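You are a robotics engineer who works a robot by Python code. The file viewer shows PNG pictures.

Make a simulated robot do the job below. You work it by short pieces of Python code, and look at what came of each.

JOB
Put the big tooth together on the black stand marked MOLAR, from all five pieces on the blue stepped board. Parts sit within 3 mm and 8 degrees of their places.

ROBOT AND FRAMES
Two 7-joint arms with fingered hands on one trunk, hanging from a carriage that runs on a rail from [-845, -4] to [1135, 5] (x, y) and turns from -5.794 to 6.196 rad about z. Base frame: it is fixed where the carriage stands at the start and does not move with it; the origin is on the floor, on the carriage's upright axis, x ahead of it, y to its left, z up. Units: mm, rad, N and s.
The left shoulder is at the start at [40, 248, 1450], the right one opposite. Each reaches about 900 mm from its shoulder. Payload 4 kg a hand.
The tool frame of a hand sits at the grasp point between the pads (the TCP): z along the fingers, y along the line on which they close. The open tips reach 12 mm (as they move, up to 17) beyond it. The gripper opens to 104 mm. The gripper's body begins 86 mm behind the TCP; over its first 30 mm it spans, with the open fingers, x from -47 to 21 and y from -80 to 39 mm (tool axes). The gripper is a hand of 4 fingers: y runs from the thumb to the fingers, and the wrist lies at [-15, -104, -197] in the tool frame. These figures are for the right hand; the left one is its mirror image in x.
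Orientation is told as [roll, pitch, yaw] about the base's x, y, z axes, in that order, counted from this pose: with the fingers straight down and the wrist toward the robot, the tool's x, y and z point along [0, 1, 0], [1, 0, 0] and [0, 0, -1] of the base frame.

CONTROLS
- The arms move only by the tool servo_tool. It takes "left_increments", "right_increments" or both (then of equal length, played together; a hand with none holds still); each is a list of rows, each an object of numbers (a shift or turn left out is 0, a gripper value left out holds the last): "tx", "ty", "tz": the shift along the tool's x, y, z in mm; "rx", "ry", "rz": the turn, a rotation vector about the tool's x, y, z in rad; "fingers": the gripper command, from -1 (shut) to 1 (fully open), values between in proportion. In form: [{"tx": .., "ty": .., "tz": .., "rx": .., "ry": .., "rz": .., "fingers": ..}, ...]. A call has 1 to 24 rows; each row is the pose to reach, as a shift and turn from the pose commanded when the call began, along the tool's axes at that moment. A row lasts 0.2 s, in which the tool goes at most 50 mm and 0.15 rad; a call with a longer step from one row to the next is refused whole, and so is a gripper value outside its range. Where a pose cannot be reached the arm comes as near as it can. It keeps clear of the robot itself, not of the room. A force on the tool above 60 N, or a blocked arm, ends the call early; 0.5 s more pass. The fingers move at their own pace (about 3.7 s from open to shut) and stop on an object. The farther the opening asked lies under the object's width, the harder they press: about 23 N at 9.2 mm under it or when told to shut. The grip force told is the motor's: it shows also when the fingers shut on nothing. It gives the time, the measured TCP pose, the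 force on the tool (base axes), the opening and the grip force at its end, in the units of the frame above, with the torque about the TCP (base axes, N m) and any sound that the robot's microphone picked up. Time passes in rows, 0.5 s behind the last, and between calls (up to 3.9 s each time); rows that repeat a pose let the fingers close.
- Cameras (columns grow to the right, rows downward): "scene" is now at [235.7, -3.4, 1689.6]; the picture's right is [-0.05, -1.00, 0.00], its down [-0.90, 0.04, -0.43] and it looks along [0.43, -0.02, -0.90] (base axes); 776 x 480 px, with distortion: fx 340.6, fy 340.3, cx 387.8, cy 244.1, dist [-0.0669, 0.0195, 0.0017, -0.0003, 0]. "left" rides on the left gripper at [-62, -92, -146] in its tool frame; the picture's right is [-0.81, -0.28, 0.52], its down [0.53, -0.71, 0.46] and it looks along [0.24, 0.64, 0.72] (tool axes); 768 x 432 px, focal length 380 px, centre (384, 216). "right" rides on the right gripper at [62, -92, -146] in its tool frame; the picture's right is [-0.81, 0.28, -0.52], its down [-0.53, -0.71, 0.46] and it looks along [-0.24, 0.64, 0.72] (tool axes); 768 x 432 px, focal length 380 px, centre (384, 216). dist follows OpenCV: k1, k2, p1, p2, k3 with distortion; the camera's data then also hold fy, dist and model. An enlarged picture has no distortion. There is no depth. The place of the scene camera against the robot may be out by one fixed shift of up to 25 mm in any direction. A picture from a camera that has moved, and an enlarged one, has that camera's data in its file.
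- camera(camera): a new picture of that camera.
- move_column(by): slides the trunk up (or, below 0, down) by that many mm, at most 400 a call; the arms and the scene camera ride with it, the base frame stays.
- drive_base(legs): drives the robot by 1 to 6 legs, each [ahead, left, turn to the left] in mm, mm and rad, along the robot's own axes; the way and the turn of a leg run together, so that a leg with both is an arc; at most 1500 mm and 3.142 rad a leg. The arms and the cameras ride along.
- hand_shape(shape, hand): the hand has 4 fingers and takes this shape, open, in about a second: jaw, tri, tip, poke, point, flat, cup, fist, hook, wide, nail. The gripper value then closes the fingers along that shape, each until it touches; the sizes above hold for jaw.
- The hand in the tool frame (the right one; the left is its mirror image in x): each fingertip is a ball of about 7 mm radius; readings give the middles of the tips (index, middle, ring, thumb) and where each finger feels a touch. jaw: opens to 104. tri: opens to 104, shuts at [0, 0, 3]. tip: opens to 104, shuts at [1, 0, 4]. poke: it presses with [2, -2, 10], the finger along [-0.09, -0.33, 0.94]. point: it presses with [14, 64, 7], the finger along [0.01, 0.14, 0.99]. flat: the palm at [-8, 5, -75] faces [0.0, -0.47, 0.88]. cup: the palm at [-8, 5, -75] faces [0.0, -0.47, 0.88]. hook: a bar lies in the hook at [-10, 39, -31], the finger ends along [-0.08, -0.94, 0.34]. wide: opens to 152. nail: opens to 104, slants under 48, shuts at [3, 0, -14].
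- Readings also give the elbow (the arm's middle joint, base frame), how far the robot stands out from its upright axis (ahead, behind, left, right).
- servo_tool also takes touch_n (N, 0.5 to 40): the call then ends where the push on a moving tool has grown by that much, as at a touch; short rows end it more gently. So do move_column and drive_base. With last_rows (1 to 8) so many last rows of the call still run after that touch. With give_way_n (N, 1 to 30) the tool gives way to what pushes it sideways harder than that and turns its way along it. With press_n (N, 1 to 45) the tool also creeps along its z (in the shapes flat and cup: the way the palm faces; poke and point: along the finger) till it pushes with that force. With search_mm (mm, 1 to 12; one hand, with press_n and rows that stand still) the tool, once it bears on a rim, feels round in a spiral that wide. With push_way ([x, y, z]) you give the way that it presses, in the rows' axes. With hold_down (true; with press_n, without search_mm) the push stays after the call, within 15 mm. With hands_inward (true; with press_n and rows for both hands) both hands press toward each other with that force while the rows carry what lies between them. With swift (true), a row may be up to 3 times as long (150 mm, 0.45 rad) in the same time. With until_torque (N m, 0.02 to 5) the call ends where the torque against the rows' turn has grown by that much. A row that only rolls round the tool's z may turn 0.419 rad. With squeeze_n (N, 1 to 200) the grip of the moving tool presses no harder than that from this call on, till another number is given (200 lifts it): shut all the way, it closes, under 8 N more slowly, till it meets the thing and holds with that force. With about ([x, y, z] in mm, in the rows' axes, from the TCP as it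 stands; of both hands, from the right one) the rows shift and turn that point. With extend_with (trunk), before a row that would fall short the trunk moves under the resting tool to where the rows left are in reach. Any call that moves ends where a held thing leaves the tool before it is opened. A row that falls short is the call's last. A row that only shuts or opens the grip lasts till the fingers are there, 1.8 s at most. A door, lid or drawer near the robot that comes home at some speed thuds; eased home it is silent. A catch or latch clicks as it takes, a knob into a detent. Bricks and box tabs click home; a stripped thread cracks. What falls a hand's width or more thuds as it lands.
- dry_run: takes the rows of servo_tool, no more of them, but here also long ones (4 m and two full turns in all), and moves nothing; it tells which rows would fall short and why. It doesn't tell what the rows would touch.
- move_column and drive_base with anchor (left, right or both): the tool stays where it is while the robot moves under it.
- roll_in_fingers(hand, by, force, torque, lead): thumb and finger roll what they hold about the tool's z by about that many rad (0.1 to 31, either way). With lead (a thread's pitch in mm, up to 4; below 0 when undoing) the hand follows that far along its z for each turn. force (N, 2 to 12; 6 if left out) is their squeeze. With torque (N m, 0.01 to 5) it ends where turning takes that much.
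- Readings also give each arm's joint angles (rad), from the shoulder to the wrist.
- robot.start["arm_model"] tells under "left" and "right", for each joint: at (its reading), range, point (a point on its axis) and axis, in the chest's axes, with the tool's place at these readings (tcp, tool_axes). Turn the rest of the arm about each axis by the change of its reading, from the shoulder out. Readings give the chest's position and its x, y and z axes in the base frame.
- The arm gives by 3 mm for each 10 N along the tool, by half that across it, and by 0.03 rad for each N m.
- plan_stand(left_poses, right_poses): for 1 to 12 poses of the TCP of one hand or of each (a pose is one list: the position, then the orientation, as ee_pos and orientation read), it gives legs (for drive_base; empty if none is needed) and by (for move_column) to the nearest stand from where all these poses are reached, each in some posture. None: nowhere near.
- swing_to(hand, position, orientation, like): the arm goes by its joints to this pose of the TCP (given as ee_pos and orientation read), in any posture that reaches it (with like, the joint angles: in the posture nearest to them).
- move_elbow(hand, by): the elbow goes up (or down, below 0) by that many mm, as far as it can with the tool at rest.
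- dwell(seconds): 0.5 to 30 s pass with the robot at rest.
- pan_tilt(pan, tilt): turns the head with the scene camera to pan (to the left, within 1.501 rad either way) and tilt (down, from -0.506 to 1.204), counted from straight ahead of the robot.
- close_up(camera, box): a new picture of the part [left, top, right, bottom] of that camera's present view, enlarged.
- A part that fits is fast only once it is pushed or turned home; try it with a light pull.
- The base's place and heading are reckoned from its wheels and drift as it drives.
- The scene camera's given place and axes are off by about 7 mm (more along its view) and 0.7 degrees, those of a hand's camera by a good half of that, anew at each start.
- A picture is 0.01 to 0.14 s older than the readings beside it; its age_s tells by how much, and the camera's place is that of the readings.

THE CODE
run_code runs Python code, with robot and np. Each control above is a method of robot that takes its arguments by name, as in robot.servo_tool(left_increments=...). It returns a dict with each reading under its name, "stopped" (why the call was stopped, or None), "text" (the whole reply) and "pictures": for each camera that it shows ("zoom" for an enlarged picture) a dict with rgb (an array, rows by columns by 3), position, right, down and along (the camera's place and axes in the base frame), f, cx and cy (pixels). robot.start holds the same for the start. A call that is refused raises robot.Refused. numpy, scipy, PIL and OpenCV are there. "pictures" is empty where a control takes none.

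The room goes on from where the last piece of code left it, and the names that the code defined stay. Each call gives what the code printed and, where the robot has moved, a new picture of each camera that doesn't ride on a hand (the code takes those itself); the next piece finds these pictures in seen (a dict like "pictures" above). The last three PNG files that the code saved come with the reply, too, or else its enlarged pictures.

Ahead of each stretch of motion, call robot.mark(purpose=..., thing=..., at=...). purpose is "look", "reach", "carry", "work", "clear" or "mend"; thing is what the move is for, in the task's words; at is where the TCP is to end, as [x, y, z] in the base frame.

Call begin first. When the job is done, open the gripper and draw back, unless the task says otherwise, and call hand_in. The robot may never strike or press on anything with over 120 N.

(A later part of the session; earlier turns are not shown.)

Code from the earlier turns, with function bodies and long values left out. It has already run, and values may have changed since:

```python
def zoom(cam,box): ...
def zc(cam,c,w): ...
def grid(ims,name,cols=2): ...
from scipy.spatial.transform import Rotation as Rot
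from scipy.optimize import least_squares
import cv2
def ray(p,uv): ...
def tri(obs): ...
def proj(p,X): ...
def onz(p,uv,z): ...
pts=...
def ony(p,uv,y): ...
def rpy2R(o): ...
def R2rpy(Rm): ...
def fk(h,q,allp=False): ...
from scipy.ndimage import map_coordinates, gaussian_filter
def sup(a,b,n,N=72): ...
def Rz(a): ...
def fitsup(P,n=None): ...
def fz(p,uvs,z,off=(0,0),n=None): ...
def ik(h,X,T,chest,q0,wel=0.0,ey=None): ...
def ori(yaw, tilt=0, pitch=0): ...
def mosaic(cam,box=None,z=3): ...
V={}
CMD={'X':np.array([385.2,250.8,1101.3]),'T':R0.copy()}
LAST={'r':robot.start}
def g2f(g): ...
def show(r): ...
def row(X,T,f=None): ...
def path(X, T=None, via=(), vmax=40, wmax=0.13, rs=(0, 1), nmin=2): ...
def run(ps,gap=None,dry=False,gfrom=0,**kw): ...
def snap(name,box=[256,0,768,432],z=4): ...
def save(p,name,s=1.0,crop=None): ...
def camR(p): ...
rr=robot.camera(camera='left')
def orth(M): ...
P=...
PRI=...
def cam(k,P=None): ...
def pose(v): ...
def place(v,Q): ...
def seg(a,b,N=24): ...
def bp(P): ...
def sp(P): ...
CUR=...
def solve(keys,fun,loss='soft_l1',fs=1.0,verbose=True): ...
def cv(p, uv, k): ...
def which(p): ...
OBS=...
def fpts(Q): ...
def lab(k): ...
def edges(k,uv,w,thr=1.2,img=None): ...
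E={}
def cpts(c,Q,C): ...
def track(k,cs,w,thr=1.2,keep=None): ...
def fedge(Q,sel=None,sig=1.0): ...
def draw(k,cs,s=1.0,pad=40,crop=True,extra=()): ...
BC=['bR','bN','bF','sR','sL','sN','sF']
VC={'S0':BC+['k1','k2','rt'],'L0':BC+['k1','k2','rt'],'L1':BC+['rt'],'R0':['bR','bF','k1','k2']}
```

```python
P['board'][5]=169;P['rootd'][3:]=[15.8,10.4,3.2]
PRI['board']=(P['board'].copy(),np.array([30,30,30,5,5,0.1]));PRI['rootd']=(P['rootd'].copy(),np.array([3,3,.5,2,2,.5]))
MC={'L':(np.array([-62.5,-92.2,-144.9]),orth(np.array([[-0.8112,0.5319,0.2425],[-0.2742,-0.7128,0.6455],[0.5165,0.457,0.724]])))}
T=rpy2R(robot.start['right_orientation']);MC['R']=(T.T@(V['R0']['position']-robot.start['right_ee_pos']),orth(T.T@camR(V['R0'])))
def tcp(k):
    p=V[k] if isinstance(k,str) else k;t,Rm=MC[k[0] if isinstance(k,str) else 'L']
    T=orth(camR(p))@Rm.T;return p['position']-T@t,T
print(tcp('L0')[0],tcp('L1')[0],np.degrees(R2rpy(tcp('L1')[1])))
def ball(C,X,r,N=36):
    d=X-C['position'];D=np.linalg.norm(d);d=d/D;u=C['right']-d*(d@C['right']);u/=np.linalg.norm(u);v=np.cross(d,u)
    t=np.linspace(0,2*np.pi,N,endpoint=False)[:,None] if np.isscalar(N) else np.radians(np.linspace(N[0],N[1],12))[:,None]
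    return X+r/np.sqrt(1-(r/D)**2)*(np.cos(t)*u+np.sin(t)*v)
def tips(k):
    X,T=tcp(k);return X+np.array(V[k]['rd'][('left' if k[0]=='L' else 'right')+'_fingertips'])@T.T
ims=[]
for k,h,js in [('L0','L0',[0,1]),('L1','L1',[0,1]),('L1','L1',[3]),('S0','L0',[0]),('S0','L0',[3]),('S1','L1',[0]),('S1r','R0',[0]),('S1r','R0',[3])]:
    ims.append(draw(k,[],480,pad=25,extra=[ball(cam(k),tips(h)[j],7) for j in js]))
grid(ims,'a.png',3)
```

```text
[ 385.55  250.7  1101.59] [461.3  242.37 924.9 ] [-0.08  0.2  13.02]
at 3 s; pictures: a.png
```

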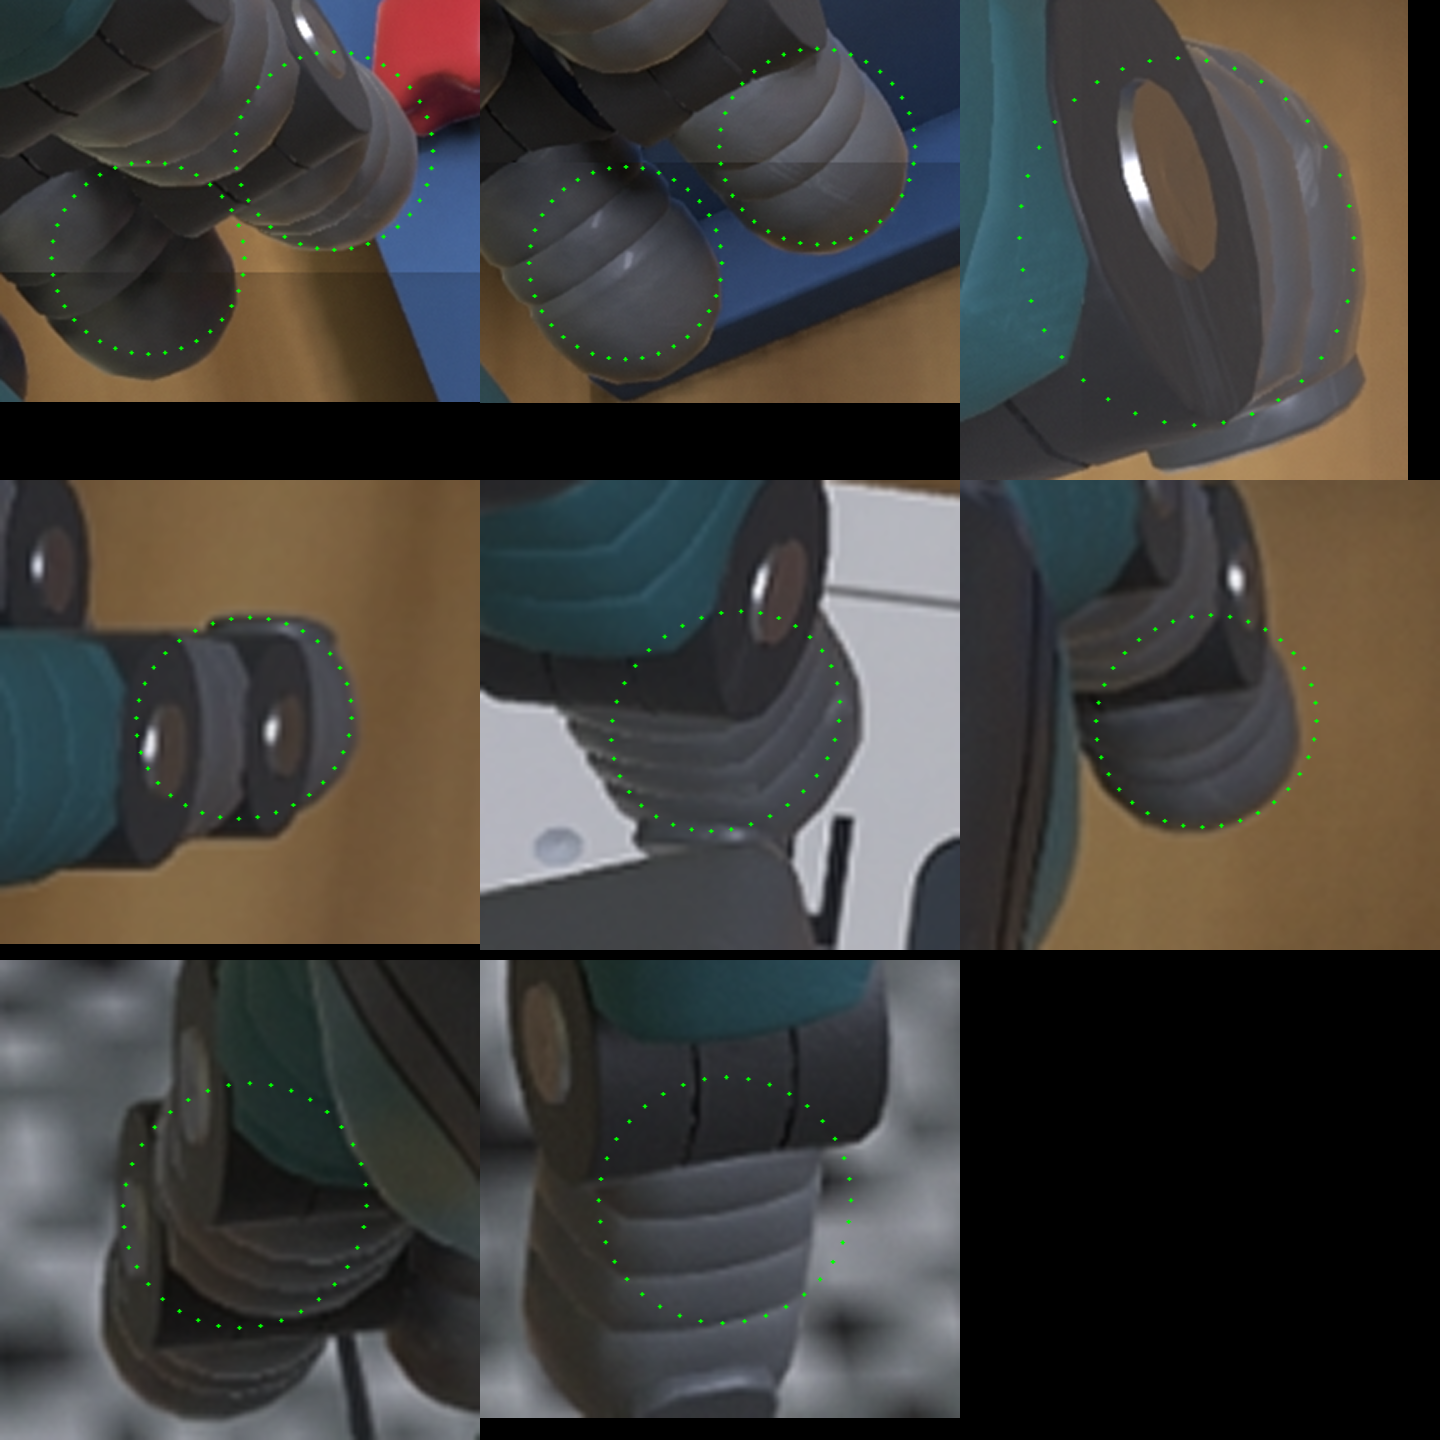

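```python
TIP=[]
for k,h,j,d,D,sg in [('L0','L0',0,(-15,3),198,.8),('L0','L0',1,(-7,22),195,.8),('L1','L1',0,(-5,10),196,.8),('L1','L1',1,(-3,23),192,.8),('L1','L1',3,(-15,5),345,1.2),('S0','L0',0,(5,3),208,1),('S0','L0',3,(5,0),225,1.5),('S1','L1',0,(-14,4),215,.9),('S1r','R0',0,(-22,90),245,1),('S1r','R0',3,(-55,120),250,2)]:
    X=tips(h)[j];C=cam(k);pxmm=C['f']/((X-C['position'])@C['along'])
    TIP.append((k,X,proj(C,X)+np.array(d)/D*14*pxmm,sg*pxmm))
def ftip(Q): return [(proj(cam(k,{a:b for a,b in Q.items() if a[0]=='c'}),X)-uv)/s for k,X,uv,s in TIP]
def addview(k,sp_=.3,sr=.06):
    P['v'+k]=np.zeros(6);PRI['v'+k]=(np.zeros(6),np.array([sp_]*3+[sr]*3))
addview('L0');addview('L1')
P['stand'][:3]=[586.7,29.7,890.5]
for w in (4,3,2.5):
    for k,cs in VC.items(): track(k,[c for c in cs if not(c[0]=='k')],w)
    solve(['cL','cS','cR','vL0','vL1','board','step','root','rootd'],lambda Q:fedge(Q,sig=.7)+fpts(Q)+ftip(Q)+[Q['root'][3:5]*10],loss='soft_l1',verbose=w<3)
for n,o in OBS.items(): print(n,*tri([(cam(k),uv) for k,uv in o]))
print(np.array(ftip(P)))
R_=P['root']
ex=[place(R_,sup(26.8,22,2.6,48)-[0,0,h]) for h in (12,)]+[place(R_,sup(10,14,2.6,30)+[s*13.3,0,-56]) for s in(-1,1)]+[place(R_,sup(3.8,3.8,2,16)+[s*10,0,-8]) for s in(-1,1)]
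grid([draw(k,['rt','rc'],700,extra=ex) for k in('L1','L0','S0')],'a.png')
```

```text
rms 0.44 657
  cL [-2.62  0.48  5.23  0.35 -0.09  0.47] +- [0.44 0.48 1.13 0.08 0.08 0.11]
  cS [-2.59 -3.43 -1.81  0.33 -0.02 -0.18] +- [1.7  1.42 1.41 0.1  0.12 0.11]
  cR [ 3.78  1.12 -2.    0.16  0.02  0.01] +- [1.87 1.57 1.96 0.14 0.19 0.16]
  vL0 [-0.06  0.13 -0.07  0.   -0.03 -0.  ] +- [0.26 0.26 0.27 0.05 0.04 0.04]
  vL1 [ 0.14 -0.08  0.08  0.04  0.07  0.03] +- [0.25 0.26 0.28 0.05 0.04 0.04]
  board [566.49 157.78 825.29   0.24 260.78 169.  ] +- [0.87 0.56 1.33 0.13 0.62 0.1 ]
  step [ 14.78 105.41  44.61 230.29  60.04] +- [0.19 0.22 0.29 0.51 0.13]
  root [473.27 248.91 878.84  -0.02  -0.    13.26] +- [0.71 0.57 1.19 0.1  0.1  0.25]
  rootd [26.95 22.11  2.6  15.8  10.4   3.2 ] +- [0.07 0.05 0.02 2.   2.   0.5 ]
holeL [583.28  40.41 890.29] [0.32 0.22 0.15]
holeR [593.45  15.18 890.4 ] [0.47 0.49 0.05]
boardFR [823.9  159.69 828.16] [0.77 1.13 1.16]
boardNR [566.57 158.07 822.8 ] [0.48 0.39 0.09]
boardNL [566.54 328.   822.99] [0.41 0.41]
stepNL [581.79 323.26 867.61] [0.24 0.24]
stepNR [580.19 262.95 870.32] [0.44 0.03 0.46]
stepFL [809.97 322.75 870.63] [0.43 0.7  0.37]
stepFR [810.35 264.55 869.71] [0.41 0.07 0.34]
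sq1 [635.54 293.28 869.84] [0.08 0.1  0.12]
crownhole [779.78  69.81 854.84] [0.42 0.85 1.02]
roottop [473.05 248.58 878.12] [0.21 0.12 0.14]
pulptipL [696.52 290.67 880.41] [0.06 0.19 0.17]
pulptipR [689.29 272.45 879.47] [0.14 0.29 0.22]
[[ 0.61  1.16]
 [ 0.05 -0.66]
 [-0.35  0.47]
 [-0.38 -0.85]
 [-0.32  0.08]
 [ 0.17  0.46]
 [ 0.08 -0.17]
 [ 0.22  0.28]
 [-0.46 -0.76]
 [ 0.4  -1.56]]
at 3 s; pictures: a.png
```

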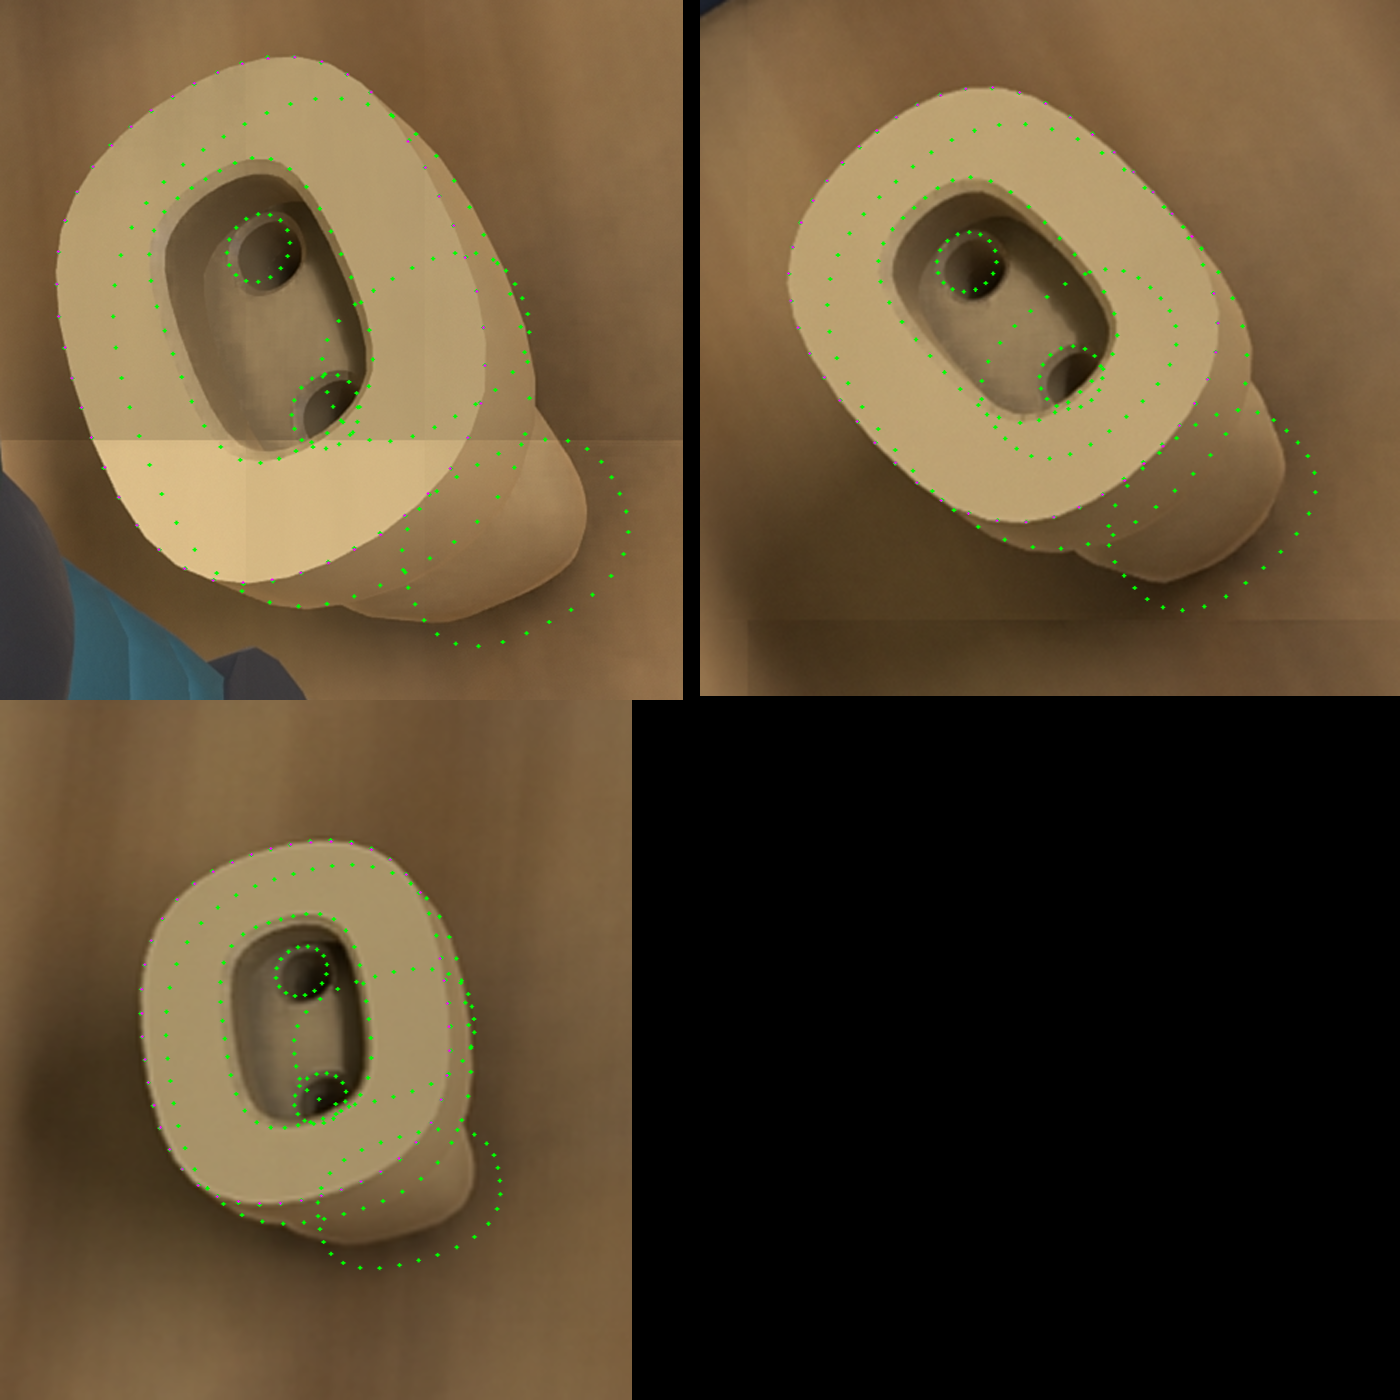

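```python
def here():
    p=robot.camera(camera='left')['pictures']['left'];return tcp(p)
def sync(rot=False):
    X,T=here();print('settled',X,'minus cmd',X-CMD['X'],np.degrees(Rot.from_matrix(T@CMD['T'].T).as_rotvec()));return X,T
Xg=np.array([473.3,248.9,877.0])
off=np.array([-1.2,1.0,0])
robot.mark(purpose='reach',thing='root piece of the big tooth',at=Xg.tolist())
r=run(path(Xg-off,ori(13.2),via=[Xg-off+[0,0,35]],vmax=20))
sync()
snap('L2',[256,108,640,432],4);addview('L2')
save(draw('L2',['rt']+BC,0.8,crop=False,extra=[ball(cam('L2'),tips('L2')[j],7) for j in(0,1,3)]),'a.png')
```

```text
t 4.2 stopped: None
 pos [476.0, 248.5, 876.6] meas-cmd [ 1.5  0.6 -0.4] rot err deg [-0.04  0.17 -0.14]
 F [-1.0, -0.1, 0.6] M [0.01, 0.04, 0.04] gap 74.7 grip 0.0 tips [[-8.4, 45.1, 4.4], [8.3, 45.4, 3.6], [25.3, -7.2, -54.8], [0.5, -46.2, 2.4]]
 q [-0.124, 0.234, -0.225, 1.667, -0.143, -0.932, 0.595] elbow [25.7, 317.7, 1133.1] out [666.0, 94.0, 383.0, 412.0] chest [-0.4, -0.1, 1450.4]
 + left joints allow a turn about the tool's z of [3.665, -0.873]
settled [474.64 247.73 877.8 ] minus cmd [ 0.14 -0.17  0.8 ] [-0.11  0.19 -0.22]
at 4 s; pictures: scene, a.png
```

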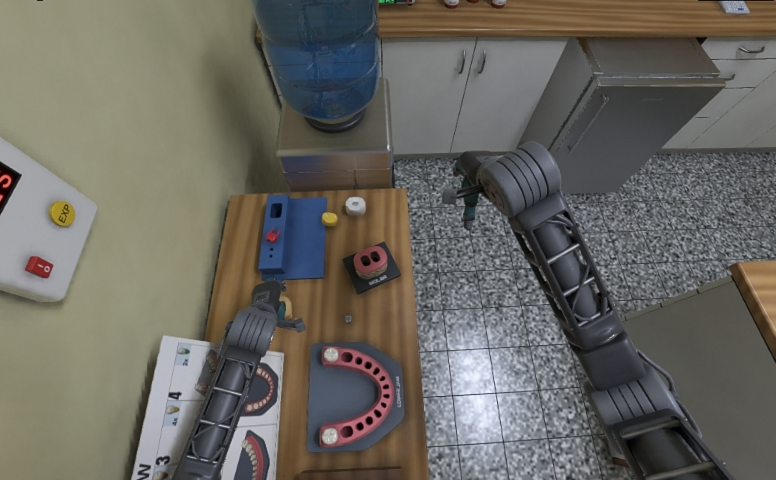

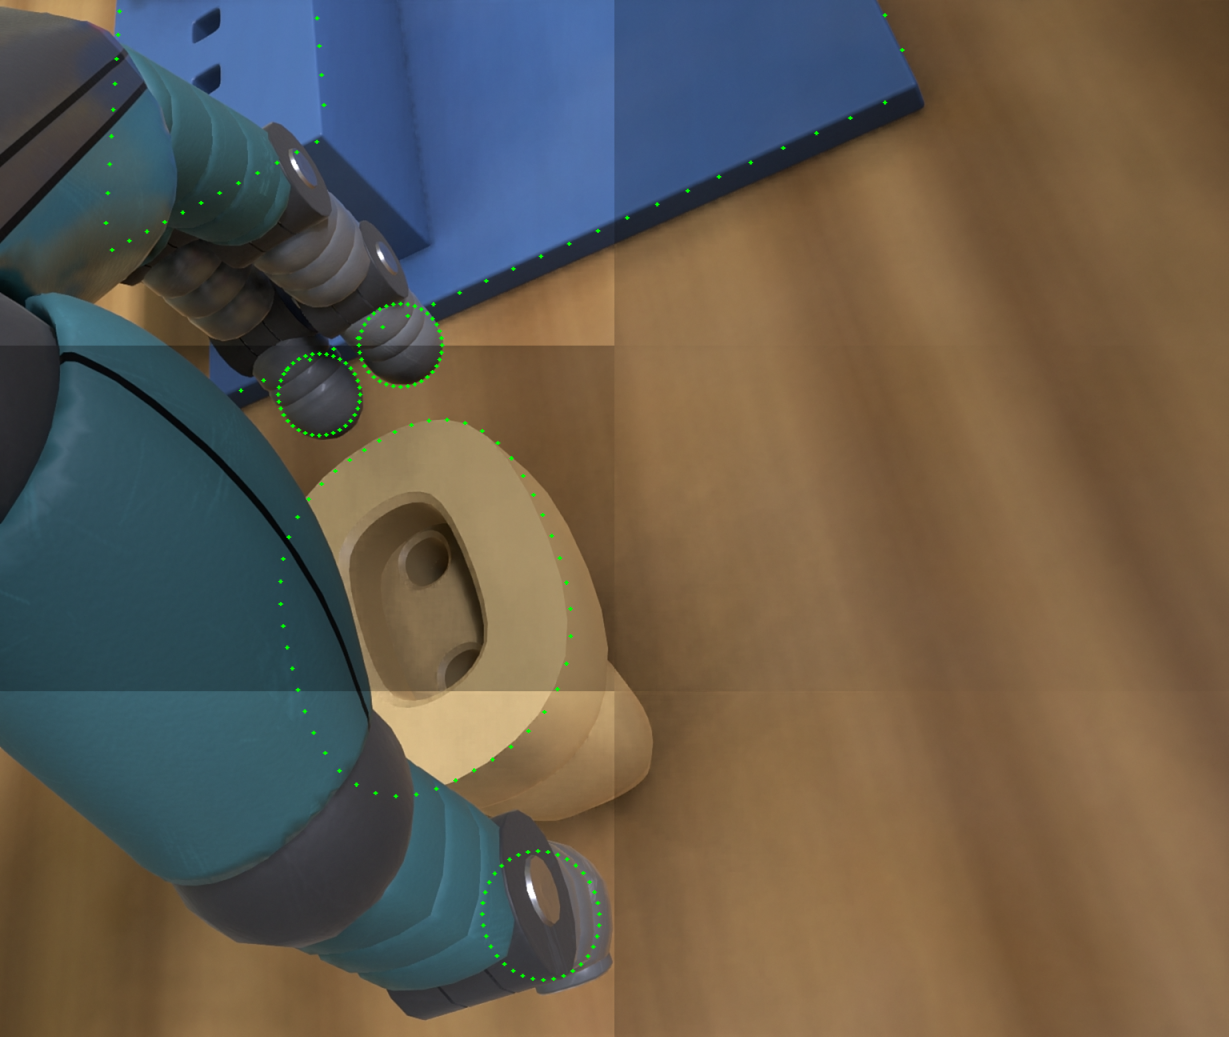

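```python
def notthumb(k):
    p=V[k]
    def keep(c,uv):
        x=(uv[:,0]-p['cx'])/p['f']*380+384;y=(uv[:,1]-p['cy'])/p['f']*380+216
        im=p['rgb'].astype(int);m=[]
        for u,v in uv.round().astype(int):
            a=im[max(v-6,0):v+7,max(u-6,0):u+7].reshape(-1,3)
            teal=((a[:,1]>a[:,0]+12)&(a[:,2]<a[:,1]*1.3)).mean();grey=((a.max(1)-a.min(1)<16)&(a.max(1)<130)&(a[:,0]>40)).mean()
            m.append(teal<.15 and grey<.25)
        return np.array(m)
    return keep
for k in('L0','L1','L2'):addview(k,.7,.12)
VC['L2']=['bR','bN','sR','sL','rt']
for w in (7,3):
    track('L2',VC['L2'],w,keep=notthumb('L2'))
    solve(['cL','cS','cR','vL0','vL1','vL2','board','step','root','rootd'],lambda Q:fedge(Q,sig=.7)+fpts(Q)+ftip(Q)+[Q['root'][3:5]*10],loss='soft_l1',verbose=w<4)
for k in('L0','L1','L2'):
    X,T=tcp(k);c=P['v'+k];Xc=V[k]['position']+c[:3]+Rot.from_rotvec(np.radians(c[3:])).apply(X-V[k]['position'])
    print(k,'cam',X,'fit',Xc,'read',V[k]['rd']['left_ee_pos'],'fk',fk('left',V[k]['rd']['left_joint angles'])[0]+V[k]['rd']['chest position'])
```

```text
rms 0.48 718
  cL [-2.74  0.83  5.37  0.48 -0.02  0.47] +- [0.47 0.53 1.31 0.1  0.1  0.12]
  cS [-3.58 -2.89 -1.68  0.36  0.03 -0.12] +- [1.79 1.49 1.51 0.1  0.13 0.12]
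  cR [ 3.62  1.16 -2.43  0.12  0.03  0.05] +- [1.87 1.58 1.99 0.14 0.2  0.16]
  vL0 [-0.01  0.35 -0.04  0.05 -0.    0.02] +- [0.49 0.46 0.52 0.07 0.07 0.07]
  vL1 [ 0.24 -0.12  0.64  0.09  0.14  0.06] +- [0.38 0.4  0.45 0.07 0.07 0.07]
  vL2 [ 0.51 -0.26 -0.47  0.04  0.07  0.03] +- [0.4  0.41 0.51 0.07 0.07 0.07]
  board [566.21 157.77 826.     0.17 260.56 169.  ] +- [1.02 0.62 1.65 0.14 0.78 0.1 ]
  step [ 14.71 105.28  44.58 230.07  59.94] +- [0.2  0.28 0.29 0.66 0.16]
  root [473.2  248.92 879.46  -0.03   0.01  13.16] +- [0.81 0.7  1.51 0.09 0.1  0.23]
  rootd [26.93 22.08  2.59 15.8  10.4   3.2 ] +- [0.08 0.06 0.01 2.   2.   0.5 ]
L0 cam [ 385.55  250.7  1101.59] fit [ 385.52  251.21 1101.61] read [385.7, 250.7, 1101.6] fk [ 385.26  251.23 1101.52]
L1 cam [461.3  242.37 924.9 ] fit [461.09 242.56 925.49] read [459.5, 242.0, 924.7] fk [459.65 242.15 924.84]
L2 cam [474.64 247.73 877.8 ] fit [474.92 247.63 877.3 ] read [476.0, 248.5, 876.6] fk [474.13 247.8  876.8 ]
at 4 s; pictures: none, as the robot has not moved
```

```python
X=CMD['X']+[-1.6,1.2,0];T=CMD['T']
r=run([(X,T)]*5,gap=0,squeeze_n=12)
print(r['text'][:900])
sync()
snap('L3',[256,108,640,432],4);addview('L3',.5,.1)
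save(draw('L3',['rt']+BC,0.8,crop=False,extra=[ball(cam('L3'),tips('L3')[j],7) for j in(0,1,3)]),'a.png')
```

```text
t 5.7 stopped: None
 pos [472.7, 247.8, 875.8] meas-cmd [-0.2 -1.3 -1.2] rot err deg [-0.04  0.17 -0.14]
 F [-0.8, -1.1, 0.0] M [-0.03, 0.01, 0.01] gap 49.9 grip 12.1 tips [[-9.5, 31.4, 3.8], [7.9, 30.6, 3.9], [25.5, -6.6, -56.4], [0.0, -33.9, 2.9]]
 q [-0.129, 0.236, -0.223, 1.672, -0.143, -0.932, 0.595] elbow [27.7, 317.7, 1129.7] out [666.0, 94.0, 383.0, 412.0] chest [-0.4, -0.1, 1450.4]
 + left_mean force [0.06, -0.05, 0.27]
 + left_touch [[-7.9, 24.7, 3.6], [8.6, 25.2, 4.6], None, [-0.6, -28.8, 2.8]]
 + left joints allow a turn about the tool's z of [3.665, -0.873]
t: 5.7
left_ee_pos: [472.7, 247.8, 875.8]
left_orientation: [0.0, 0.003, 0.228]
left_ft_force: [-0.8, -1.1, 0.0]
left_mean force: [0.06, -0.05, 0.27]
left_wrist_torque: [-0.03, 0.01, 0.01]
left_finger_gap: 49.9
left_grasp_force: 12.1
left_shape: tri
left_fingertips: [[-9.5, 31.4, 3.8], [7.9, 30.6, 3.9], [25.5, -6.6, -56.4], [0.0, -33.9, 2.9]]
left_touch: [[-7.9, 24.7, 3.6], [8.6, 25.2, 4.6], -, [-0.6, -28.8, 2.8]]
left_joint angles: [-0.129, 0.236, -0.223, 1.672, -0.143, -0.932, 0.595]
left_elbow: [27.7, 317.7, 1129.7]
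right_ee_pos: [590.0, -159.0, 1161.3]
right_orientation: [-0.001, -0.001, 0.0]
right_ft_force: [0.6, -0.3, -0.4]
right_mean force: [0.17, 0.02, -0.19]
right_wrist_torque: [-0.02, -0.01, 0.01]
right_finger_gap: 103.8
right_grasp_force: 0.0
right_shape: jaw
right_fingertips: [[6.6, 57.6, 3.3], [-10.5, 58.5, 4.5], [-27.7, 58.9, 0.2], [-0.4, -59.5, 1.2]]
right_joint angles: [0
settled [472.76 247.73 877.21] minus cmd [-0.14 -1.37  0.21] [-0.05  0.24 -0.26]
at 6 s; pictures: scene, a.png
```

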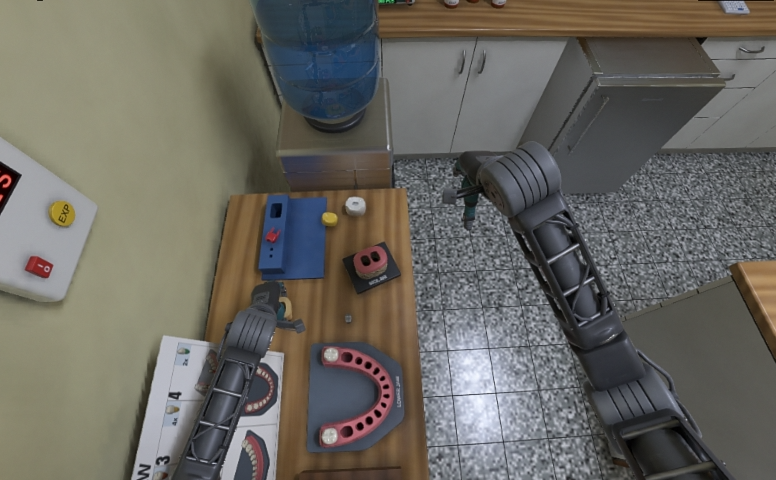

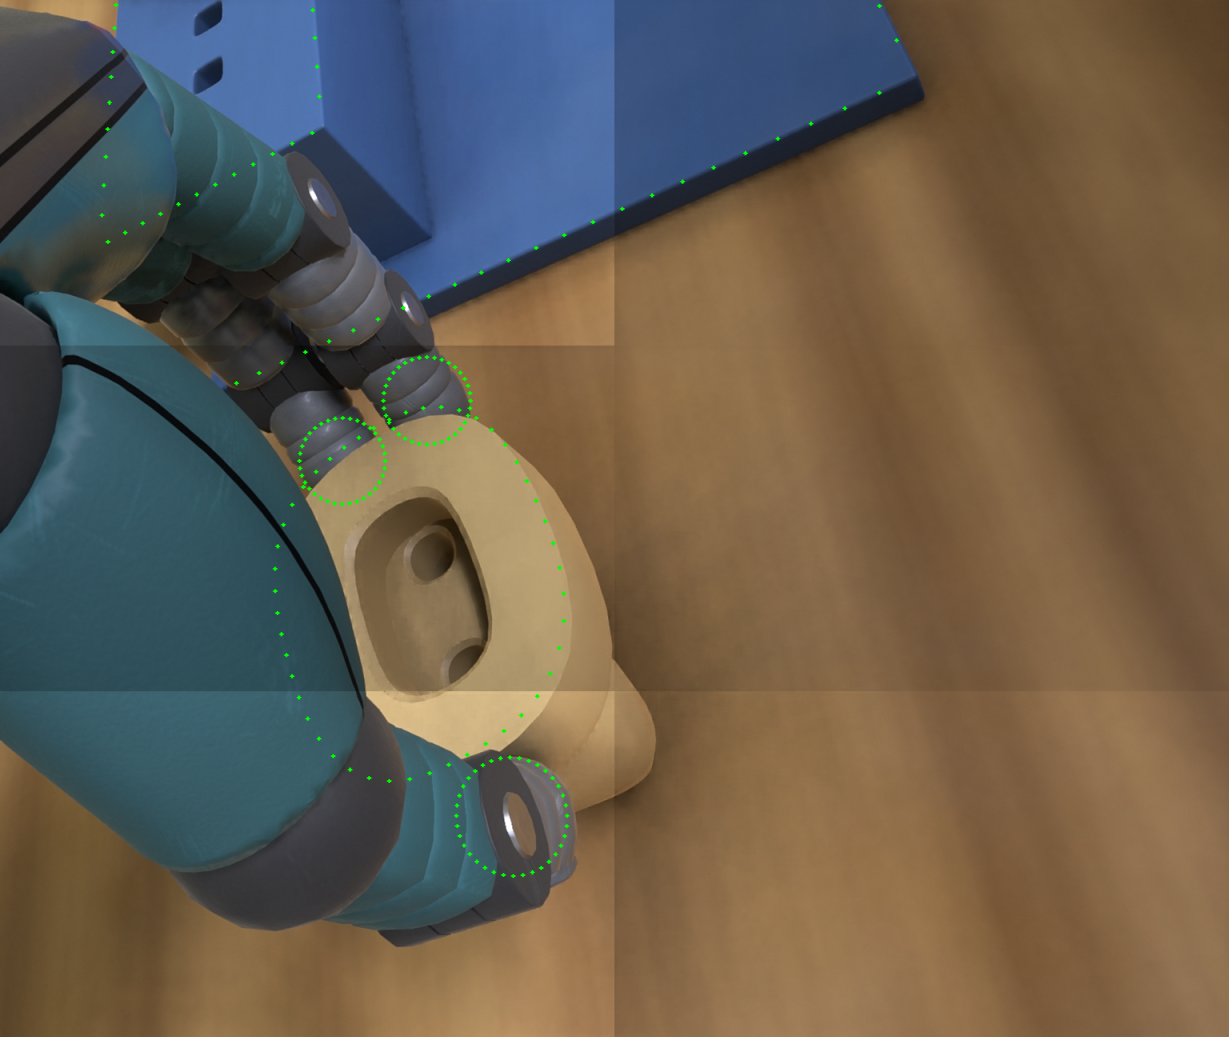

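```python
T=ori(-68);Xs=np.array([588.3,27.8,890.4])
Xh=Xs+[0,0,68]+T[:,1]*1.2
robot.mark(purpose='carry',thing='root piece into the MOLAR stand',at=[589,27,903])
ps=path(Xh,T,via=[CMD['X']+[0,0,100],Xh+[-10,20,40]],rs=(0.1,0.95),vmax=35)
run(ps,dry=True)
r=run(ps)
sync()
snap('L4',[256,0,768,432],4);addview('L4',.5,.1)
V['S4']=zc('scene',(372,258),100);V['R4']=zoom('right',[0,240,200,352])
save(V['L4'],'a.png',0.6);grid([V['S4'],V['R4']],'b.png')
```

```text
15 every row is in reach
left fingertips at the last pose, as now bent (base frame): [[592.0, -5.0, 954.0], [608.0, 1.0, 954.0], [609.0, 43.0, 1014.0], [576.0, 58.0, 955.0]]
t 9.2 stopped: None
 pos [587.6, 26.0, 958.1] meas-cmd [-1.15 -0.69 -0.3 ] rot err deg [ 0.24  0.16 -0.01]
 F [-0.7, 0.3, 0.0] M [0.02, 0.02, 0.0] gap 47.1 grip 12.1 tips [[-8.1, 30.7, 4.3], [9.1, 30.3, 4.2], [25.4, -4.8, -64.7], [0.0, -33.9, 2.9]]
 q [0.623, 0.157, -0.675, 1.077, 0.944, -1.051, -0.833] elbow [247.9, 280.2, 1199.6] out [666.0, 94.0, 360.0, 412.0] chest [-0.4, -0.1, 1450.2]
 + left_touch [[-7.5, 24.9, 3.9], [9.1, 25.7, 4.3], None, [-0.1, -27.9, 4.0]]
 + left joints allow a turn about the tool's z of [0.698, -1.571]
settled [588.13  26.93 959.19] minus cmd [-0.62  0.24  0.79] [ 0.26  0.2  -0.04]
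at 9 s; pictures: scene, a.png, b.png
```

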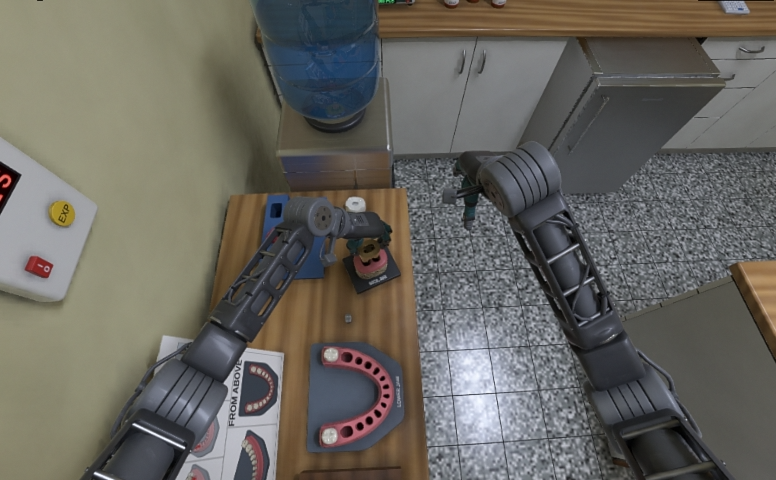

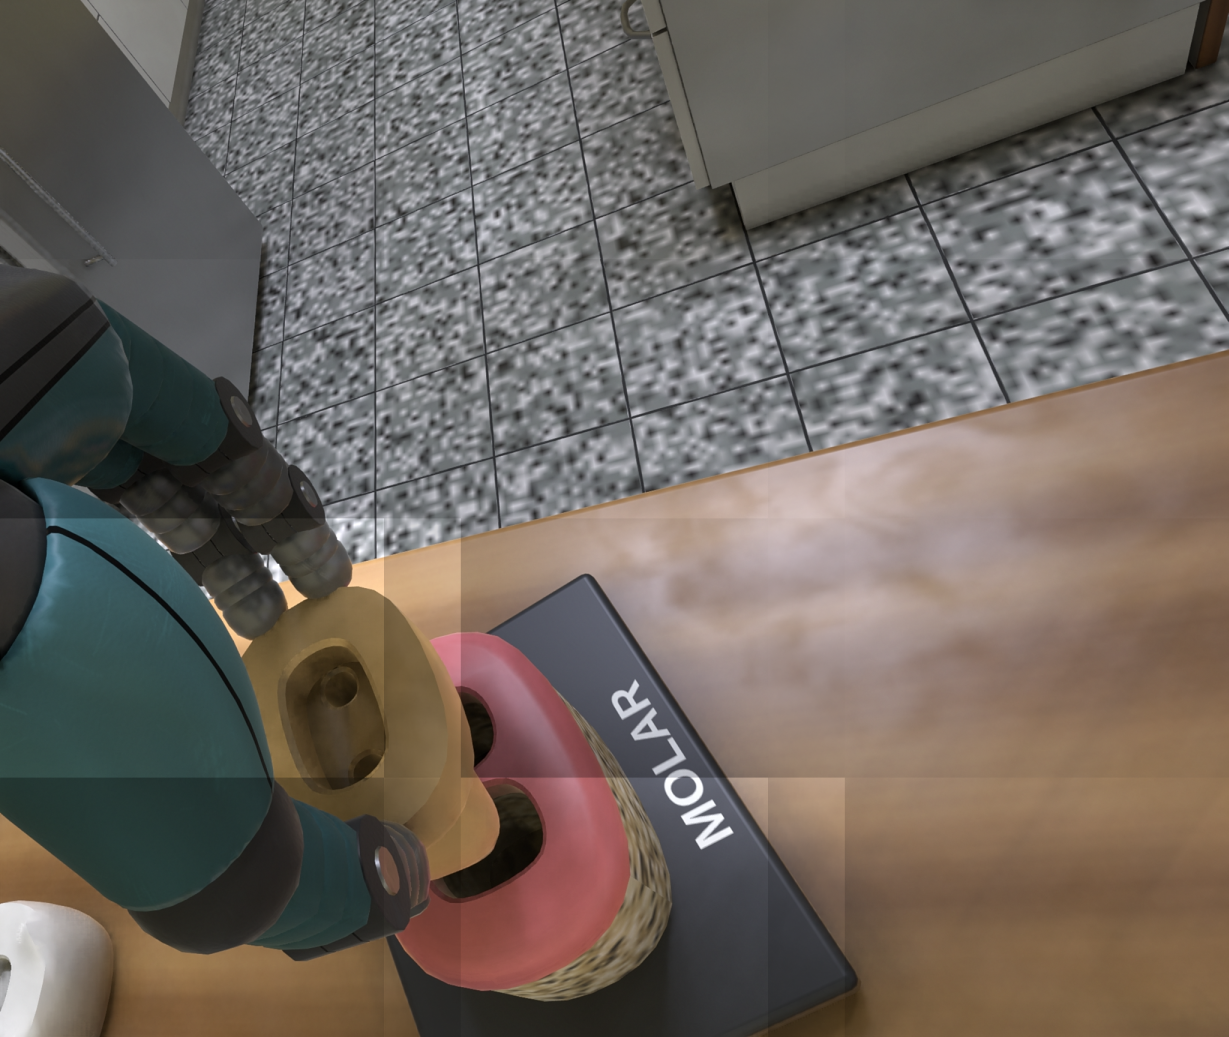

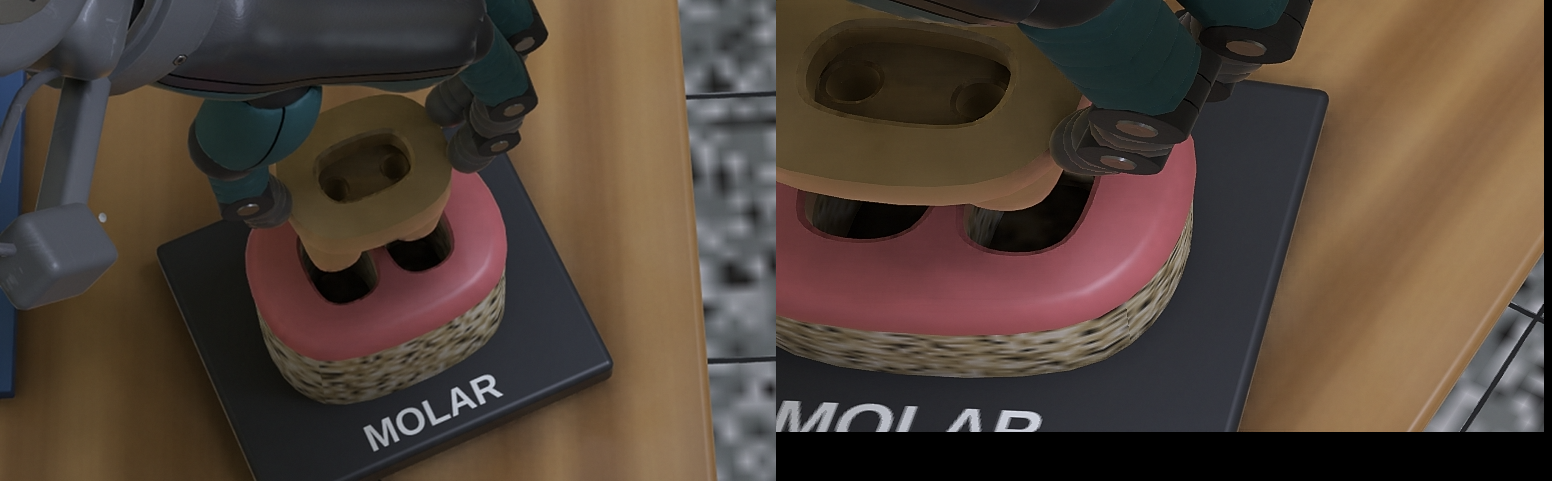

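```python
def addroot(n,v):
    P[n]=np.array(v,float)
    CUR[n+'t']=lambda Q:place(Q[n],sup(*Q['rootd'][:3],48))
    CUR[n+'c']=lambda Q:place(Q[n],sup(*Q['rootd'][3:6],36))
addroot('r4',[588,27.5,958,0,0,-68])
P['stand'][:5]=[588.3,27.8,890.4,22,27.1]
def bright(im,g=.7): return (255*(im/255.)**g).astype(np.uint8)
grid([bright(draw(k,['r4t','r4c','k1','k2'],760)) for k in('L4','S4','R4')],'a.png')
grid([bright(draw(k,['k1','k2'],760)) for k in('L0','S0','R0')],'b.png')
```

```text
at 9 s; pictures: a.png, b.png
```

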